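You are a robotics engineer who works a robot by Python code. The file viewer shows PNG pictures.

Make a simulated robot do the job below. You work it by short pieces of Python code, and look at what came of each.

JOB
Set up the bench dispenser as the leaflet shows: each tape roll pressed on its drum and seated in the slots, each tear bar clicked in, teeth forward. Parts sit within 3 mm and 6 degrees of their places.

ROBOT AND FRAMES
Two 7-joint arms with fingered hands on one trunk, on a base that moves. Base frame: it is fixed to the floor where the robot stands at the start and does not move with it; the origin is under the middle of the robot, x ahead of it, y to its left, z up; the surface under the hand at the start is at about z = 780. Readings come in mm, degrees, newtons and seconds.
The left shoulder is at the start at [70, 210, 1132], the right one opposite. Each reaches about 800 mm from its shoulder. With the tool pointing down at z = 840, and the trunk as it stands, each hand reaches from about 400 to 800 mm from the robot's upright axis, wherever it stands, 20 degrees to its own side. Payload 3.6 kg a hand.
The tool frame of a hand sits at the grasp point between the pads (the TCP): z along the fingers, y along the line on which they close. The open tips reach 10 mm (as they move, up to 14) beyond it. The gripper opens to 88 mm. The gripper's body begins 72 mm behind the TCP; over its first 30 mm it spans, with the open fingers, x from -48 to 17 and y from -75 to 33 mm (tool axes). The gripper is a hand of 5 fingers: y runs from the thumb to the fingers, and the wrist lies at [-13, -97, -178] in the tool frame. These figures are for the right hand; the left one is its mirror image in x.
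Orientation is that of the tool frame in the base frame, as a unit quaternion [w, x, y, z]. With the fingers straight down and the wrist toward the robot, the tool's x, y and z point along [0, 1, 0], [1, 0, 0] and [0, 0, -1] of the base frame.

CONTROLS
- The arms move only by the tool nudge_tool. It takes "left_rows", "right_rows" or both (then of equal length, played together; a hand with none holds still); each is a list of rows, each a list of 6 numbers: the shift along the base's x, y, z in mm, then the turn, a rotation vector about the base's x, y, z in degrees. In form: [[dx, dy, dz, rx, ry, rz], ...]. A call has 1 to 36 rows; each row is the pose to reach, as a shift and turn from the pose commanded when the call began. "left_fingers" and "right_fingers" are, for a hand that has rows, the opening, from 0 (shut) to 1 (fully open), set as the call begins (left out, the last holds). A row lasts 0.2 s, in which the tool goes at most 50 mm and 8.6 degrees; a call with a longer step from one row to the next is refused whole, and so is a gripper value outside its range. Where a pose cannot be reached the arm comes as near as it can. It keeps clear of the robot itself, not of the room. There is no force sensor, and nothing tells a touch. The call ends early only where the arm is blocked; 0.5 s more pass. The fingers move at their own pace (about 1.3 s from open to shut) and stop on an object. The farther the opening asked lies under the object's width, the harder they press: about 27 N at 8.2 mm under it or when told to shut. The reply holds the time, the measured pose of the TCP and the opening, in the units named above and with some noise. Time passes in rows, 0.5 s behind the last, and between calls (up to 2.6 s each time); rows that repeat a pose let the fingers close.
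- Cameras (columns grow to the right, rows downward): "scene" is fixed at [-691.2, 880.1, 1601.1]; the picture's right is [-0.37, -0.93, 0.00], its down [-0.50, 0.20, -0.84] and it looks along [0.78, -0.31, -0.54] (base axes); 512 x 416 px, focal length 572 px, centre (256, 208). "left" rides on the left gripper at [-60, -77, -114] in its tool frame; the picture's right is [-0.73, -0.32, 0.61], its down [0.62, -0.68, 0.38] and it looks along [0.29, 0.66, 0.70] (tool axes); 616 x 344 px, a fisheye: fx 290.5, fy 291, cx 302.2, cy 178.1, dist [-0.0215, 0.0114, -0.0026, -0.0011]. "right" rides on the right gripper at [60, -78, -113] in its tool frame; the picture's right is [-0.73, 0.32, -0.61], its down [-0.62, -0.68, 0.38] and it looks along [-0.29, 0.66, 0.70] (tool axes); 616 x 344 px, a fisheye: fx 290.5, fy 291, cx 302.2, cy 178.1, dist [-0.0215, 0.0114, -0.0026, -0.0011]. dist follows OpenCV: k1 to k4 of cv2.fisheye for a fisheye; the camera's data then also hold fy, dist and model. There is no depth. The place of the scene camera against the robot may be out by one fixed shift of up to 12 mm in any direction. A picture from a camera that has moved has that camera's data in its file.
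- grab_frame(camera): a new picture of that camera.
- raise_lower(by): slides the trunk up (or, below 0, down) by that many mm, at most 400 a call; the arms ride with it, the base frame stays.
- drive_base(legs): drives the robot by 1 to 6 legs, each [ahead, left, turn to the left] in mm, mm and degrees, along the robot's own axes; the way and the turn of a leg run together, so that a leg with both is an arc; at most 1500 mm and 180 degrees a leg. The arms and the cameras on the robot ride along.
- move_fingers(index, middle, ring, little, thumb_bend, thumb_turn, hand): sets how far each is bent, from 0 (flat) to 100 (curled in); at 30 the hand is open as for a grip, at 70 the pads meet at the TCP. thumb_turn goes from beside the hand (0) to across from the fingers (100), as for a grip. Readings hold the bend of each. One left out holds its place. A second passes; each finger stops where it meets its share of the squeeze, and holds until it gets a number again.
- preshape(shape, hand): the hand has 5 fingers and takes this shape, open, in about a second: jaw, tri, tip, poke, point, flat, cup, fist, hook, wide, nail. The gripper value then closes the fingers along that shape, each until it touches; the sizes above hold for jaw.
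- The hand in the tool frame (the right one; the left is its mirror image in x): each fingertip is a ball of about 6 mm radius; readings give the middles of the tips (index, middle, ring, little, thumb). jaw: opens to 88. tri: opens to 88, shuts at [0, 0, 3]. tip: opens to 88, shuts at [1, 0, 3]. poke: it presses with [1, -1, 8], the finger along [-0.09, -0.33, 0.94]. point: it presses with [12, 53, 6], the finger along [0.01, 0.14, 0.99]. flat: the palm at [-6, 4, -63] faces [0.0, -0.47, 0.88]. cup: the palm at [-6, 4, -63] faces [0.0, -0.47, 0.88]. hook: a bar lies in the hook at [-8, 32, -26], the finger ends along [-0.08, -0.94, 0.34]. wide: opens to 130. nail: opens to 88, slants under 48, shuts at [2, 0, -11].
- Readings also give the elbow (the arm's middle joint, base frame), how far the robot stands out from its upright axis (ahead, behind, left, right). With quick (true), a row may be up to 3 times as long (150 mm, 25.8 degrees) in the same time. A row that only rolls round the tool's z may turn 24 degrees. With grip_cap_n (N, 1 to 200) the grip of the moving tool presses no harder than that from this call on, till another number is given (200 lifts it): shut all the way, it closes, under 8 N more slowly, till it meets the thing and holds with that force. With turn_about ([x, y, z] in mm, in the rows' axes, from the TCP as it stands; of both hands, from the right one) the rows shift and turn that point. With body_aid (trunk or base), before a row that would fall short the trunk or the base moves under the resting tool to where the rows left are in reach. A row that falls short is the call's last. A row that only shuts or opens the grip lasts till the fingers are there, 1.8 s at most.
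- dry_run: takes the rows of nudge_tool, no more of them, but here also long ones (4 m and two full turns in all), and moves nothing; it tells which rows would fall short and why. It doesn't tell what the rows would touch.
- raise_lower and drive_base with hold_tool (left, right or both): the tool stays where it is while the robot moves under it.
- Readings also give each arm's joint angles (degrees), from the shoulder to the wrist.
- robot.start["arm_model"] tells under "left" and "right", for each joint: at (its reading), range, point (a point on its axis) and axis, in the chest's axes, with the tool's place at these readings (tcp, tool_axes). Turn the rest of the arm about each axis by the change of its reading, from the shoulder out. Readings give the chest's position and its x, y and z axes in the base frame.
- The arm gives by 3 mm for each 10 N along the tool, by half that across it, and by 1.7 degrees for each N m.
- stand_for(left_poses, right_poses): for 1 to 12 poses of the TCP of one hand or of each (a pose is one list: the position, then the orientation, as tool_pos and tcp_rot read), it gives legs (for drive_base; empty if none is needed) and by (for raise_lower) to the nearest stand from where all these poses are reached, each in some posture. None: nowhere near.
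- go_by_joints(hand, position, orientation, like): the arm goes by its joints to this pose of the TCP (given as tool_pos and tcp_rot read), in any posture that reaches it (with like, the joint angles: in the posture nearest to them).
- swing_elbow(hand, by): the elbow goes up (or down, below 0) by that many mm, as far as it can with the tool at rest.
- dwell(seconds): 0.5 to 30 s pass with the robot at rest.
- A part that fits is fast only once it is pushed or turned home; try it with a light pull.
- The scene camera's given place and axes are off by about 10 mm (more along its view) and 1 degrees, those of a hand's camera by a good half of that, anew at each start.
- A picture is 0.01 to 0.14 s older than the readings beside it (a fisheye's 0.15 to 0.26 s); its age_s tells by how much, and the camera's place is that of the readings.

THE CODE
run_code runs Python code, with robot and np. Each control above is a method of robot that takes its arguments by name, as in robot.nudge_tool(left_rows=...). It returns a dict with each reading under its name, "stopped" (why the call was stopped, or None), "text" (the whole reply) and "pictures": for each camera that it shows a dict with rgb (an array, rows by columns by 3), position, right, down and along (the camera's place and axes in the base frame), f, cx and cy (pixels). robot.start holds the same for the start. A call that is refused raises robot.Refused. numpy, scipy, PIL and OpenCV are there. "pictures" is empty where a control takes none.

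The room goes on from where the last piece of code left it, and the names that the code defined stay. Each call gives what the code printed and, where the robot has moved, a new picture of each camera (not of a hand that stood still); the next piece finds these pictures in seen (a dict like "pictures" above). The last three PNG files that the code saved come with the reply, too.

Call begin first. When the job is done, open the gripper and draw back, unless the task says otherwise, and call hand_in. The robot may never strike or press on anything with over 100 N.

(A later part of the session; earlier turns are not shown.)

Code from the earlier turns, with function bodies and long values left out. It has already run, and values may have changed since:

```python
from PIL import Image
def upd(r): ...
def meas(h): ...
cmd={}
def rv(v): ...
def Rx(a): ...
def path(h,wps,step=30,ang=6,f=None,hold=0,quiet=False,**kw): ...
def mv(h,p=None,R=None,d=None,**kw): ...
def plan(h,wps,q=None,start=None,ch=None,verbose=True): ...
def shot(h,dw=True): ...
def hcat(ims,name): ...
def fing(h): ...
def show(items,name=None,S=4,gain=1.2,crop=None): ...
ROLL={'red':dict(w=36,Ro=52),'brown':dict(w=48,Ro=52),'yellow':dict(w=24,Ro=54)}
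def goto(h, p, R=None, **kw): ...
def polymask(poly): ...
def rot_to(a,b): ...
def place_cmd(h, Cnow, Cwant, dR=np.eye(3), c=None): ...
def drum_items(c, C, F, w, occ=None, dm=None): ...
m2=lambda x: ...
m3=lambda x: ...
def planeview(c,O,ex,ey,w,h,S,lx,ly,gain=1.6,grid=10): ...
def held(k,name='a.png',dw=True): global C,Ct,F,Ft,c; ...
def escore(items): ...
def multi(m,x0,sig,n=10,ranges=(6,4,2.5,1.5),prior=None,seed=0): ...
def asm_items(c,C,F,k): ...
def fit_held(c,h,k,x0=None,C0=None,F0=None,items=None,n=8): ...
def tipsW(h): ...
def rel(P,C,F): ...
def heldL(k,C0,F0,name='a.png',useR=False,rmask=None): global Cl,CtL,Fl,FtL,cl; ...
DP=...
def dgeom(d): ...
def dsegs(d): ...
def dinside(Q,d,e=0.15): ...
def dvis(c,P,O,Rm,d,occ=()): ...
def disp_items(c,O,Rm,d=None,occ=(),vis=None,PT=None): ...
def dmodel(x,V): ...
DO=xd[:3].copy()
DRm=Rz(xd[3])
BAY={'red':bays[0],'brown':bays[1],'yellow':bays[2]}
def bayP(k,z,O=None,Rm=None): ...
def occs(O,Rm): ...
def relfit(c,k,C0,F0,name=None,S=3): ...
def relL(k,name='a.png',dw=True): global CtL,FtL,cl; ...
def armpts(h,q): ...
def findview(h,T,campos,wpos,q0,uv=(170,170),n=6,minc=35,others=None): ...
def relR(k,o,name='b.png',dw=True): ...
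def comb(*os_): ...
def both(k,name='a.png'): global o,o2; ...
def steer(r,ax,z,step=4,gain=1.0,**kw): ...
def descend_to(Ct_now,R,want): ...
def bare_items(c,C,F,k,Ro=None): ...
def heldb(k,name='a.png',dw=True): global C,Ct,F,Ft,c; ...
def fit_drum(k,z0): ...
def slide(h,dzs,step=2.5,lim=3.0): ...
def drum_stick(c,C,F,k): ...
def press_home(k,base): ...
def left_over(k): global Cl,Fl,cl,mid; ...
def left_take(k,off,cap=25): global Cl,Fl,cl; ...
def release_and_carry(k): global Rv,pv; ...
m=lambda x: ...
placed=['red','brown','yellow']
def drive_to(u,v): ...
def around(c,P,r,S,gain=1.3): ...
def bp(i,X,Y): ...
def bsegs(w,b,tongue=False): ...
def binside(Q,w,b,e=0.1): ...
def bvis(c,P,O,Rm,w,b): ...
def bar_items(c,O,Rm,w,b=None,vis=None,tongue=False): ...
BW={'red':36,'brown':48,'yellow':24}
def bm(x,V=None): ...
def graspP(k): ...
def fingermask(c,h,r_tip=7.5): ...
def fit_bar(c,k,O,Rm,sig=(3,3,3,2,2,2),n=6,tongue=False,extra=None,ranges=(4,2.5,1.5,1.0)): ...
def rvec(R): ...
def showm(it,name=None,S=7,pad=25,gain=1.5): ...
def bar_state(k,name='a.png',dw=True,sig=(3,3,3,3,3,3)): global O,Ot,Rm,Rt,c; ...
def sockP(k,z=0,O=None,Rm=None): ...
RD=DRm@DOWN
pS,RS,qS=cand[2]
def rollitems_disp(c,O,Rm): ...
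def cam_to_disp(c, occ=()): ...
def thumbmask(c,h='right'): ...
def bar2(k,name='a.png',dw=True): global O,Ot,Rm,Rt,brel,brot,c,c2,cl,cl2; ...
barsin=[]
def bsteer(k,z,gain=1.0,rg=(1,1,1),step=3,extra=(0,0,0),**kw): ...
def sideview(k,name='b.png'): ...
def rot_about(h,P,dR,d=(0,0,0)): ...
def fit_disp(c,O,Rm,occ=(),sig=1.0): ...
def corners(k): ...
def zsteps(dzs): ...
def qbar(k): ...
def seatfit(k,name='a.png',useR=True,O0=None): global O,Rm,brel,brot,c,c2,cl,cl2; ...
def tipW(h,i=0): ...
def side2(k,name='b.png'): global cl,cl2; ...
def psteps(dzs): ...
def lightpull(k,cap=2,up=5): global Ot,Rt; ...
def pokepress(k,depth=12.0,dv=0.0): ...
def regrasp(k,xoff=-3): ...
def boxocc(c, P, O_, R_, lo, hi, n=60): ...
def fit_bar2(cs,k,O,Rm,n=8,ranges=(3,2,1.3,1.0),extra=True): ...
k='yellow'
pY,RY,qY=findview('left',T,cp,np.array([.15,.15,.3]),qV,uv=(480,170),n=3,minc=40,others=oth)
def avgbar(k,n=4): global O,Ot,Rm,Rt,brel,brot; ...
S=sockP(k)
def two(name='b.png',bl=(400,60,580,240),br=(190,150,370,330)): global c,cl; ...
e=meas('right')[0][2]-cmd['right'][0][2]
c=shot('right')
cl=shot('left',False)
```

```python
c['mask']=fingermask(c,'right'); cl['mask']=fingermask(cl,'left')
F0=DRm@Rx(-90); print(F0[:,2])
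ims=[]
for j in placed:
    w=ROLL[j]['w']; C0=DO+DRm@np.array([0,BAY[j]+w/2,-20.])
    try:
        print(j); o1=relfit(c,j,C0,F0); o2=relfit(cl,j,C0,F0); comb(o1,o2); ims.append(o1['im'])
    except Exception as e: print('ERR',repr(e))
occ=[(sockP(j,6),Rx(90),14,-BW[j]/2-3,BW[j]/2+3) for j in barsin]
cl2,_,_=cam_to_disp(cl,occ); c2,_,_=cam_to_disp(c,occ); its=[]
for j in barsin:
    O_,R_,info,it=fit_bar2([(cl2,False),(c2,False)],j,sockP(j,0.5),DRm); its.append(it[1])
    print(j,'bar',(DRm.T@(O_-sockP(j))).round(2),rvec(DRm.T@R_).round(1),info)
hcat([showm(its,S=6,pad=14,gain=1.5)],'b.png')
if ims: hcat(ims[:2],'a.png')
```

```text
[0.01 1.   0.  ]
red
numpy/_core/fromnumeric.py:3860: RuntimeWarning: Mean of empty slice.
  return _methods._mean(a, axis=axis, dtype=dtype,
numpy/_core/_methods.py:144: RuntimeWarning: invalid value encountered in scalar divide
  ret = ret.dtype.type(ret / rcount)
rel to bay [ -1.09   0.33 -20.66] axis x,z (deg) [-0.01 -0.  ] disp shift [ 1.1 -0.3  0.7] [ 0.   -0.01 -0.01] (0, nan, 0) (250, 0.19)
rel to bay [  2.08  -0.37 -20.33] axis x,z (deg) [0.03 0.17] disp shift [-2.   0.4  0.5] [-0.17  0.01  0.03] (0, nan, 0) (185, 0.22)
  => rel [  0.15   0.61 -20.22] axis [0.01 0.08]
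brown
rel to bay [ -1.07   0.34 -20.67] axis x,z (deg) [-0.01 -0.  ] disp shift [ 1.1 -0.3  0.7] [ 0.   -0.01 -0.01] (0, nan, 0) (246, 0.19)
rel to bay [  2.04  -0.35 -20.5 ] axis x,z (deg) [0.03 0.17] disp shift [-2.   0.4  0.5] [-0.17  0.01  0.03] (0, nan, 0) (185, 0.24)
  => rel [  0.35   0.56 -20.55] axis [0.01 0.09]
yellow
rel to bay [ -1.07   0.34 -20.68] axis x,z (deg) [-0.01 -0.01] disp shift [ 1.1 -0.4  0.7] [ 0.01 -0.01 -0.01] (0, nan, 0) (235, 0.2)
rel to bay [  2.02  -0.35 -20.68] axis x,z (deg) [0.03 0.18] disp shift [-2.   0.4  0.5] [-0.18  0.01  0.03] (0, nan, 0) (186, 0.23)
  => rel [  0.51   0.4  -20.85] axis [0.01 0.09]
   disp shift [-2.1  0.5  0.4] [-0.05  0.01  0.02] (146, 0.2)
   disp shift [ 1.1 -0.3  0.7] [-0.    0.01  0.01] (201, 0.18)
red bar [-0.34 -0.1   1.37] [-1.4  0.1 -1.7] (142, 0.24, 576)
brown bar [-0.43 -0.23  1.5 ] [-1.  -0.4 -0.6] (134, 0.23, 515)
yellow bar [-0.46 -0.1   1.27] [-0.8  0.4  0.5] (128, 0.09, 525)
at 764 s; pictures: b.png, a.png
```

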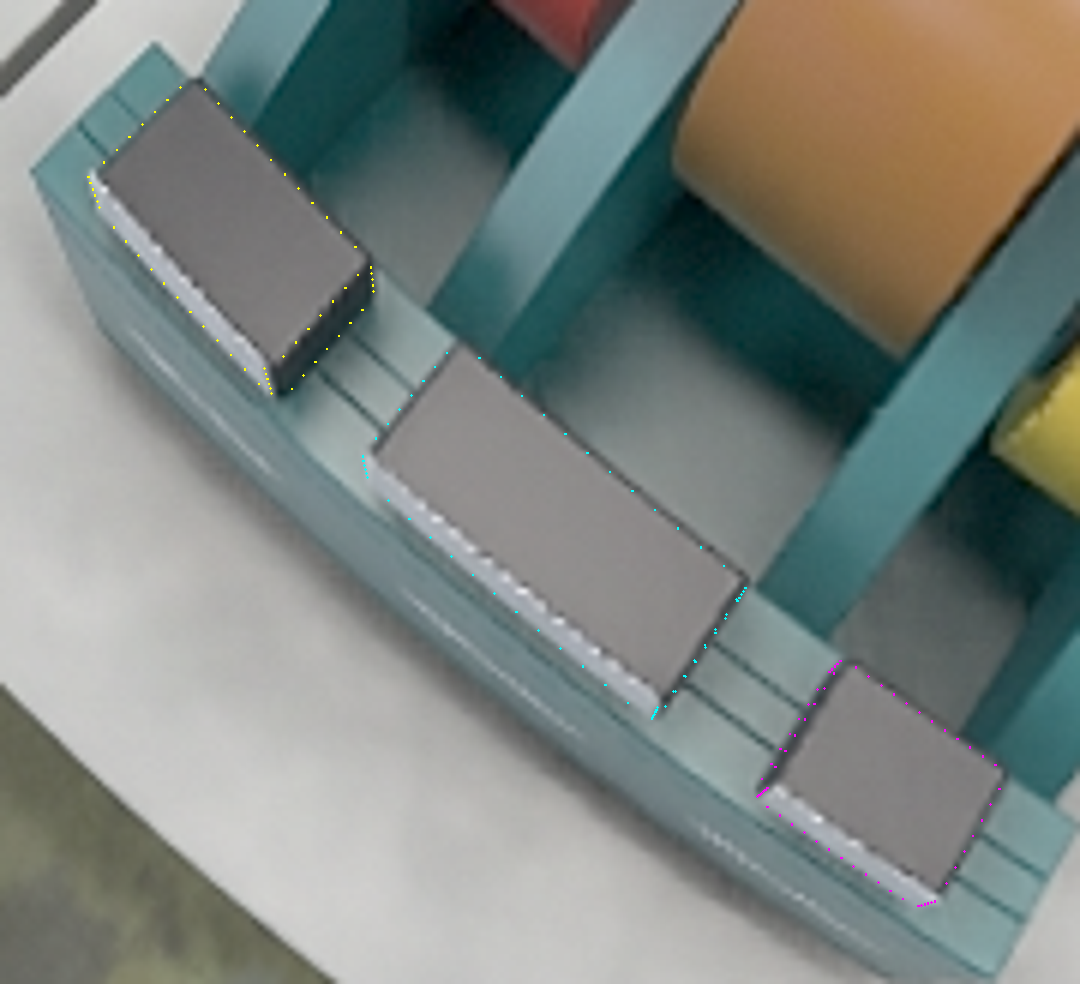

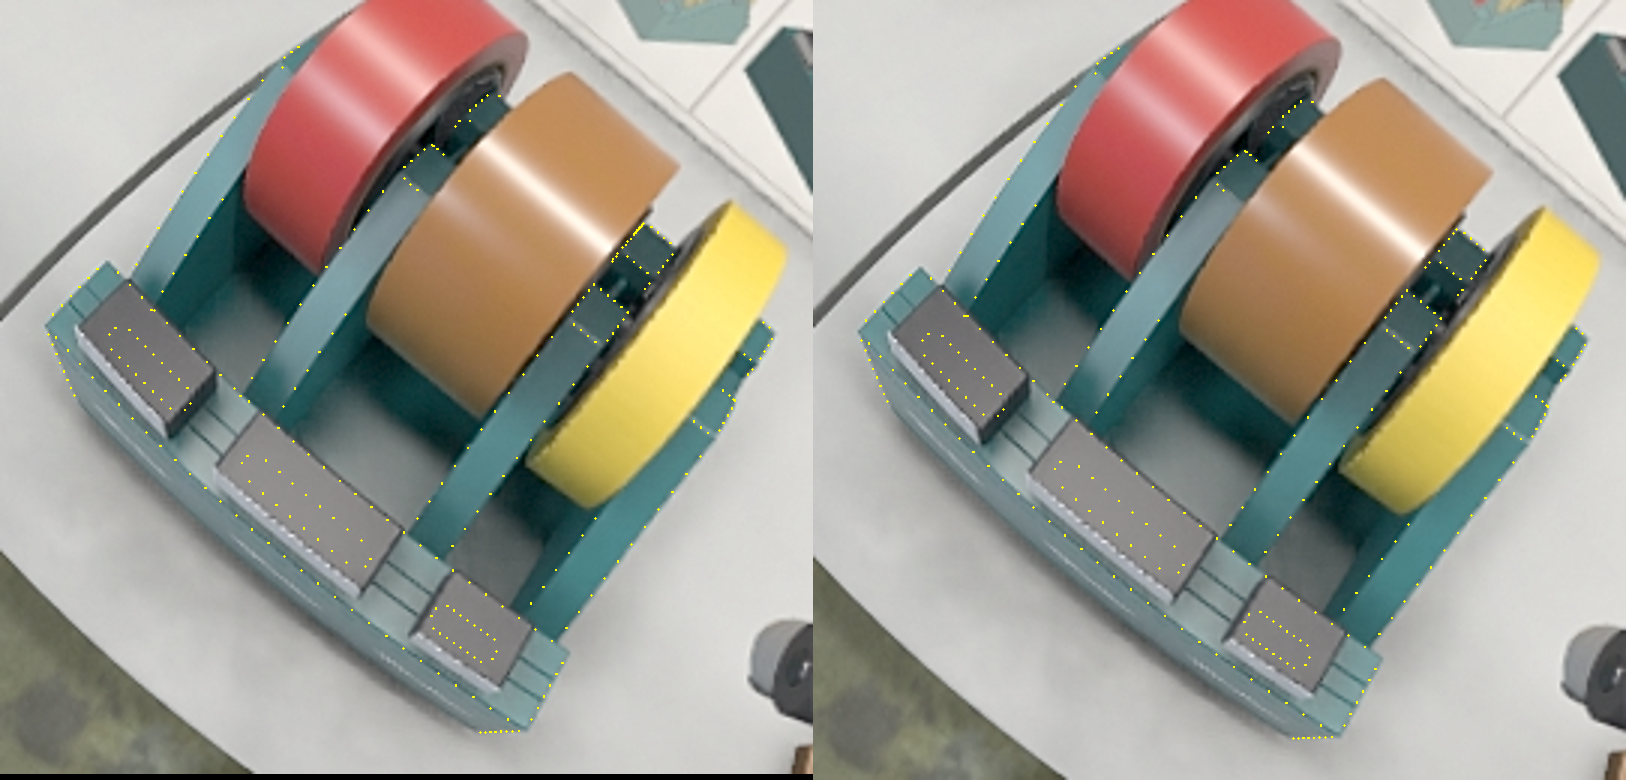

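```python
keepP=list(placed); ims=[]
for j in keepP:
    placed[:]=[a for a in keepP if a!=j]
    w=ROLL[j]['w']; C0=DO+DRm@np.array([0,BAY[j]+w/2,-20.])
    try:
        print(j); o1=relfit(c2,j,C0,F0,S=2); o2=relfit(cl2,j,C0,F0,S=2); comb(o1,o2); ims.append(o1['im'])
    except Exception as e: print('ERR',repr(e))
placed[:]=keepP
hcat(ims,'a.png')
```

```text
red
rel to bay [ -0.14  -0.24 -19.72] axis x,z (deg) [-0.87 -0.4 ] disp shift [-0.1  0.  -0. ] [ 0.   -0.01 -0.01] (118, 0.27, 578) (239, 0.2)
rel to bay [  0.93  -1.88 -20.39] axis x,z (deg) [-0.09 -0.52] disp shift [0.  0.2 0.2] [-0.03  0.02  0.04] (127, 0.21, 548) (182, 0.2)
  => rel [ -0.25  -0.41 -19.39] axis [-0.48 -0.46]
brown
ERR TypeError("'NoneType' object is not subscriptable")
yellow
rel to bay [  1.26  -3.74 -21.24] axis x,z (deg) [ 0.99 -2.78] disp shift [-0.1  0.  -0. ] [ 0.   -0.01 -0.01] (171, 0.52, 1063) (247, 0.19)
rel to bay [  3.52  -9.17 -22.88] axis x,z (deg) [-0.15 -1.18] disp shift [0.  0.2 0.2] [-0.03  0.02  0.04] (64, 0.16, 319) (182, 0.2)
  => rel [  0.86  -3.9  -20.48] axis [ 0.42 -1.98]
at 764 s; pictures: a.png
```

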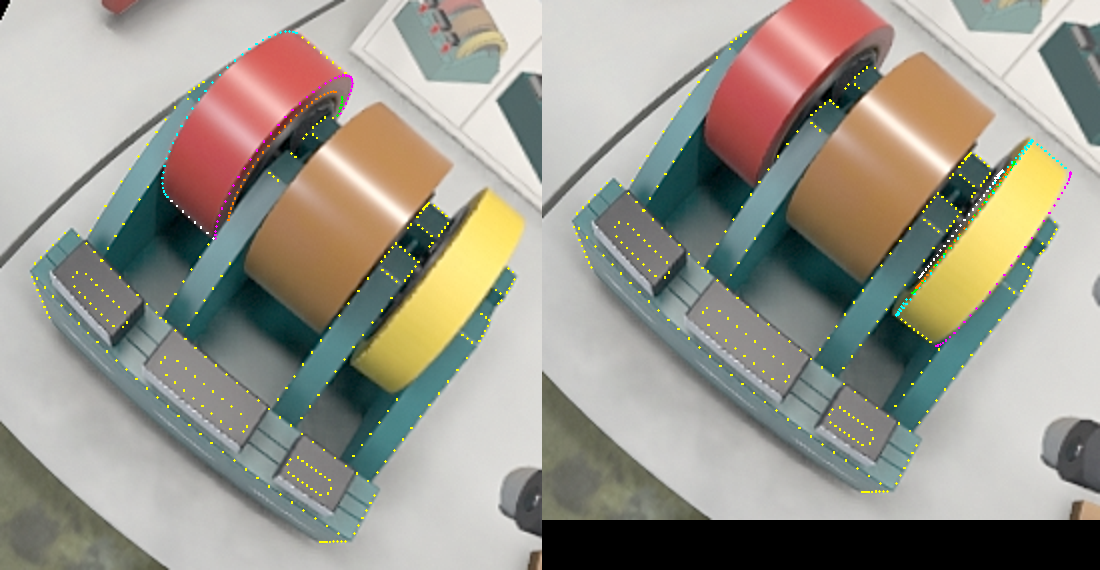

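```python
print(ROLL,BAY,DP,BW)
print(c2['position'])
g=lambda im,gain=1.6: Image.fromarray(np.clip(255*(im/255.)**(1/gain),0,255).astype(np.uint8))
g(c['rgb']).crop((160,100,300,250)).resize((1120,1200),Image.BICUBIC).save('a.png')
```

```text
{'red': {'w': 36, 'Ro': 51.2, 'C': array([ 352.34, -114.16,  814.12])}, 'brown': {'w': 48, 'Ro': 52.6, 'C': array([547.58, -97.52, 825.46])}, 'yellow': {'w': 24, 'Ro': 54.7}} {'red': 55.41764479935155, 'brown': -5.999999999999986, 'yellow': -61.41764479935151} {'t': 13.585948636882836, 'cl': 5.831696162468695, 'xa': 23.97581306168056, 'xv': 8.224387752360151, 'xs': 4.4, 'zv': -5.5, 'zb': -23.0, 'xf0': -96.60719382060246, 'xf1': -123.83142568341484, 'zf': -27.79117114161396, 'zs': -53.891625770727096, 'xb': 60.717255082214294, 'zk': -53.14913774010058, 'sx0': -114.00641789198025, 'sx1': -106.21430122627186, 'sl': -3.1861371266364262, 'zbot': -90.0} {'red': 36, 'brown': 48, 'yellow': 24}
[ 275.04  582.75 1089.3 ]
at 764 s; pictures: a.png
```

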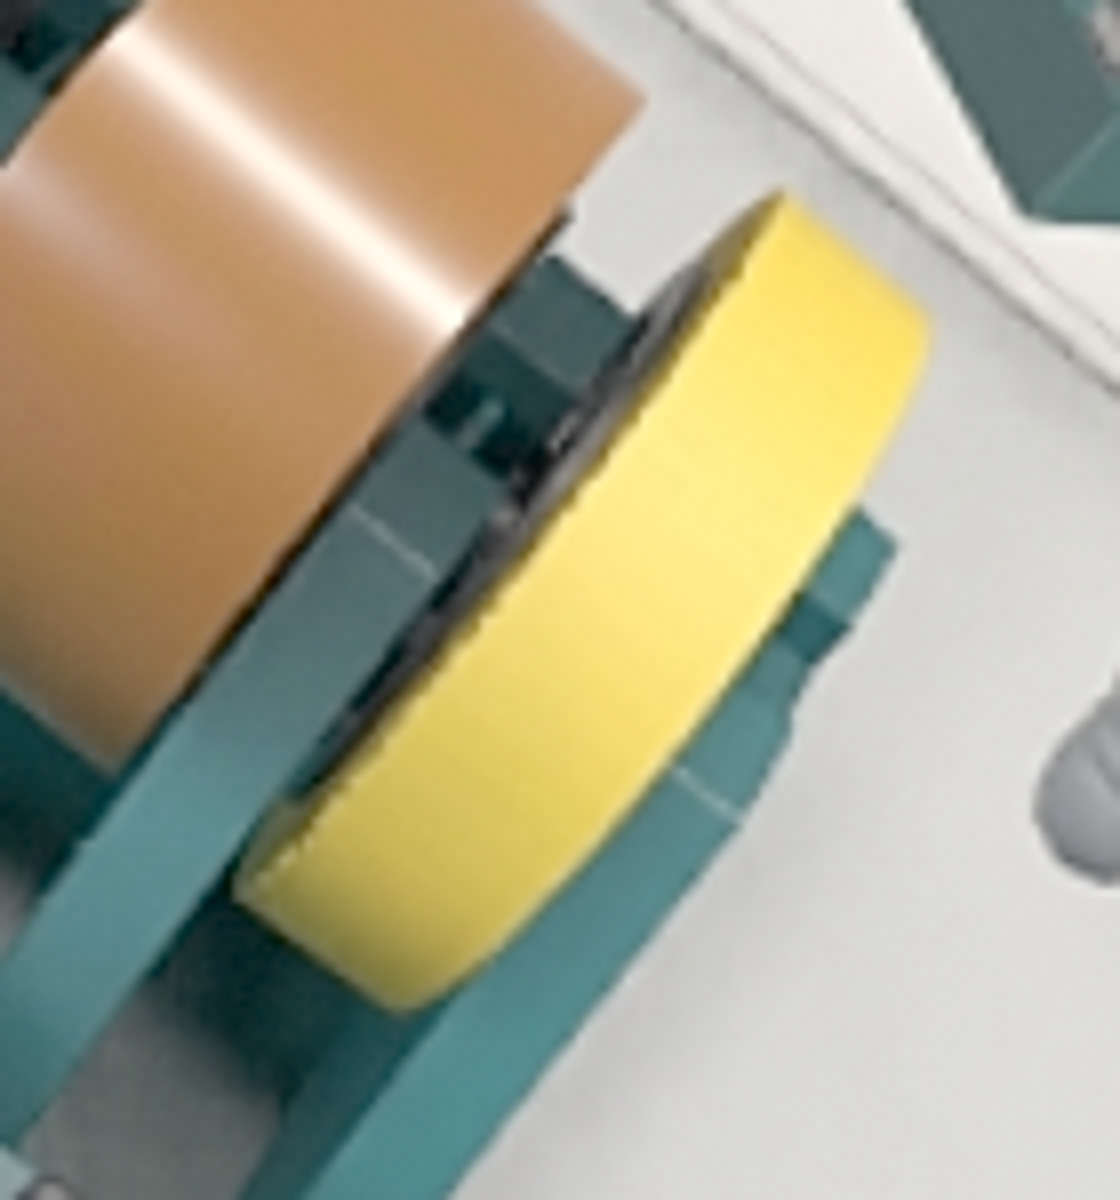

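```python
def rimfit(cs,j):
    w=ROLL[j]['w'];Ro=ROLL[j]['Ro']; F0=DRm@Rx(90); C0=DO+DRm@np.array([0,BAY[j]-w/2,-19.6])
    placed[:]=[a for a in keepP if a!=j]; oc=occs(DO,DRm)+[(sockP(b,6),Rx(90),14,-BW[b]/2-3,BW[b]/2+3) for b in barsin]; placed[:]=keepP
    base=[]
    for cc in cs:
        it=asm_items(cc,C0,F0,j); it=it[:2]+it[-2:]
        for _,P,T,v in it: base.append((cc,(P-C0)@F0,T@F0,v&dvis(cc,P,DO,DRm,DP,oc)))
    def m(x):
        F=F0@rv([x[3],x[4],0]); return [(cc,C0+x[:3]+P@F.T,T@F.T,v) for cc,P,T,v in base]
    x,info=multi(m,np.zeros(5),np.array([2,2,2,2,2.]),n=8)
    F=F0@rv([x[3],x[4],0]); mid=C0+x[:3]-F[:,2]*w/2
    print(j,'rel to bay',(DRm.T@(mid-DO)-[0,BAY[j],0]).round(2),'axis',(DRm.T@F[:,2]*57.3)[[0,2]].round(2),info); return m(x)
A=[];B=[]
for j in keepP:
    it=rimfit([c2,cl2],j); A+=it[:4]; B+=it[4:]; rimfit([c2],j)
hcat([show(A,S=4,gain=1.4),show(B,S=4,gain=1.5)],'a.png')
```

```text
red rel to bay [ -0.04   0.11 -19.6 ] axis [0.56 0.11] (158, 0.26, 766)
red rel to bay [  0.54   0.45 -20.49] axis [0.6  0.15] (87, 0.25, 456)
brown rel to bay [  0.24  -0.61 -20.29] axis [0.65 0.02] (187, 0.27, 844)
brown rel to bay [  1.32  -0.45 -22.41] axis [0.45 0.01] (119, 0.16, 603)
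yellow rel to bay [  0.38  -0.1  -20.23] axis [ 0.96 -0.3 ] (165, 0.22, 872)
yellow rel to bay [  1.08  -0.18 -21.27] axis [ 1.04 -0.39] (101, 0.22, 559)
at 764 s; pictures: a.png
```

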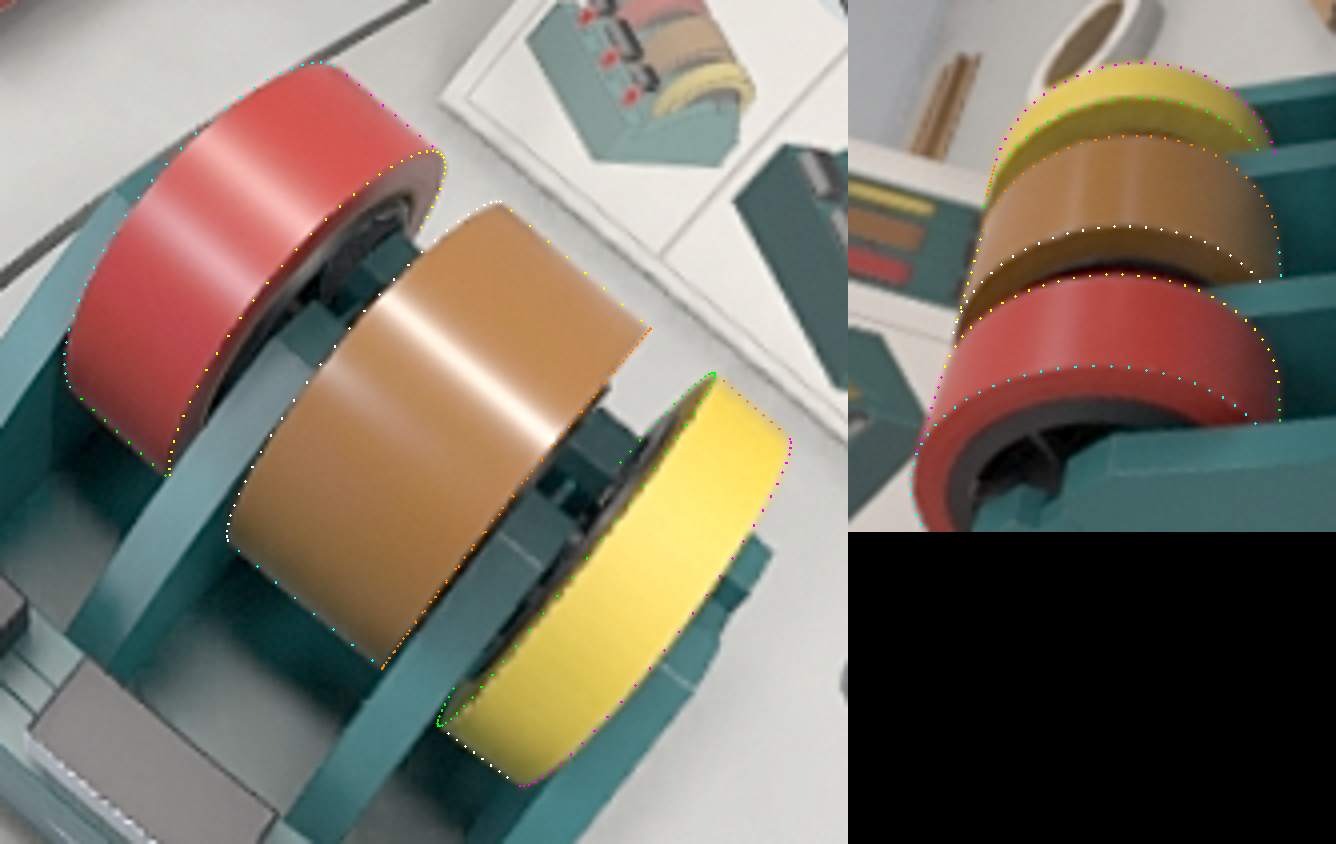

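```python
plan('right',[((300,420,1030),RD)]); plan('left',[((330,830,1100),RS)])
mv('right',(300,420,1030),RD,step=25,f=1.0,hold=3)
mv('left',(330,830,1100),RS,step=25,f=1.0,hold=4)
upd(robot.dwell(seconds=2))
s1=robot.grab_frame(camera='scene')['pictures']['scene']['rgb']; s0=robot.start['pictures']['scene']['rgb']
hcat([Image.fromarray(s).crop((0,90,470,416)).resize((940,652),Image.BICUBIC) for s in (s0,s1)],'a.png')
```

```text
[ 300.  420. 1030.] q [ 135.   38. -123.  134. -106.   66.  -83.] err 0.0 {}
[ 330.  830. 1100.] q [ 17.  63.   6.  96. 145. -71. -73.] err 0.0 {}
right pos [ 299.7  423.3 1030.8] err [-0.3  3.3  0.8] rot err [-0.2 -0.1 -0.1] gap 82.2 q [133, 39, -120, 134, -106, 69, -82] elbow [ 133.  140. 1304.]
left pos [ 327.5  833.7 1099.8] err [-2.5  3.7 -0.2] rot err [-0.1  0.1 -0.1] gap 82.4 q [15, 68, 4, 96, 150, -69, -77] elbow [  -8. 1021. 1039.]
at 769 s; pictures: scene, right, left, a.png
```

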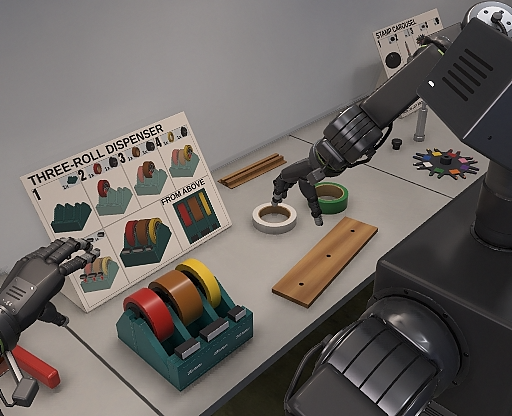

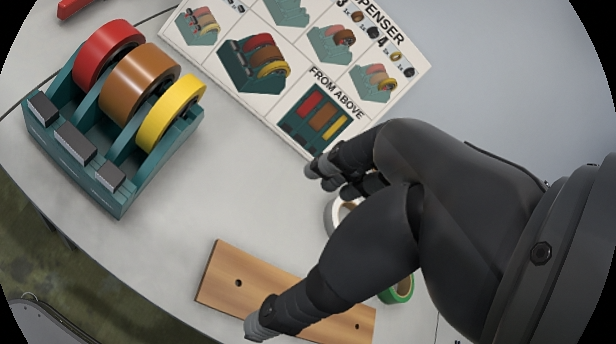

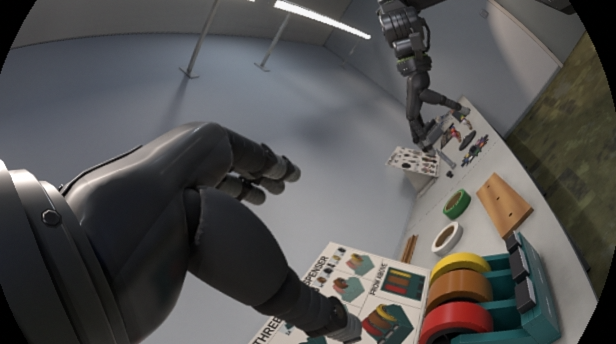

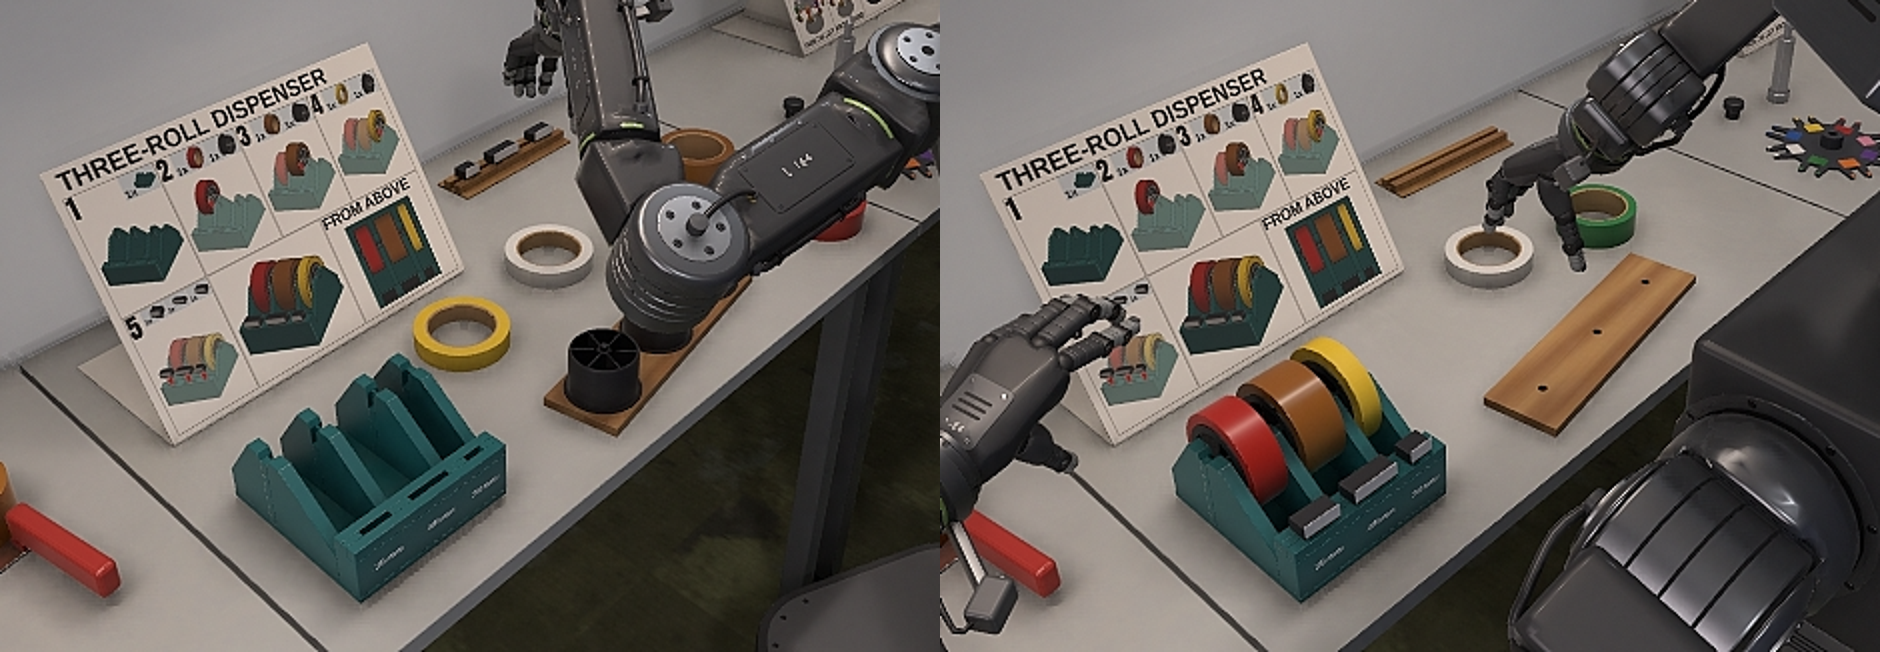

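Request:
hand_in()

```text
Handed in.
```

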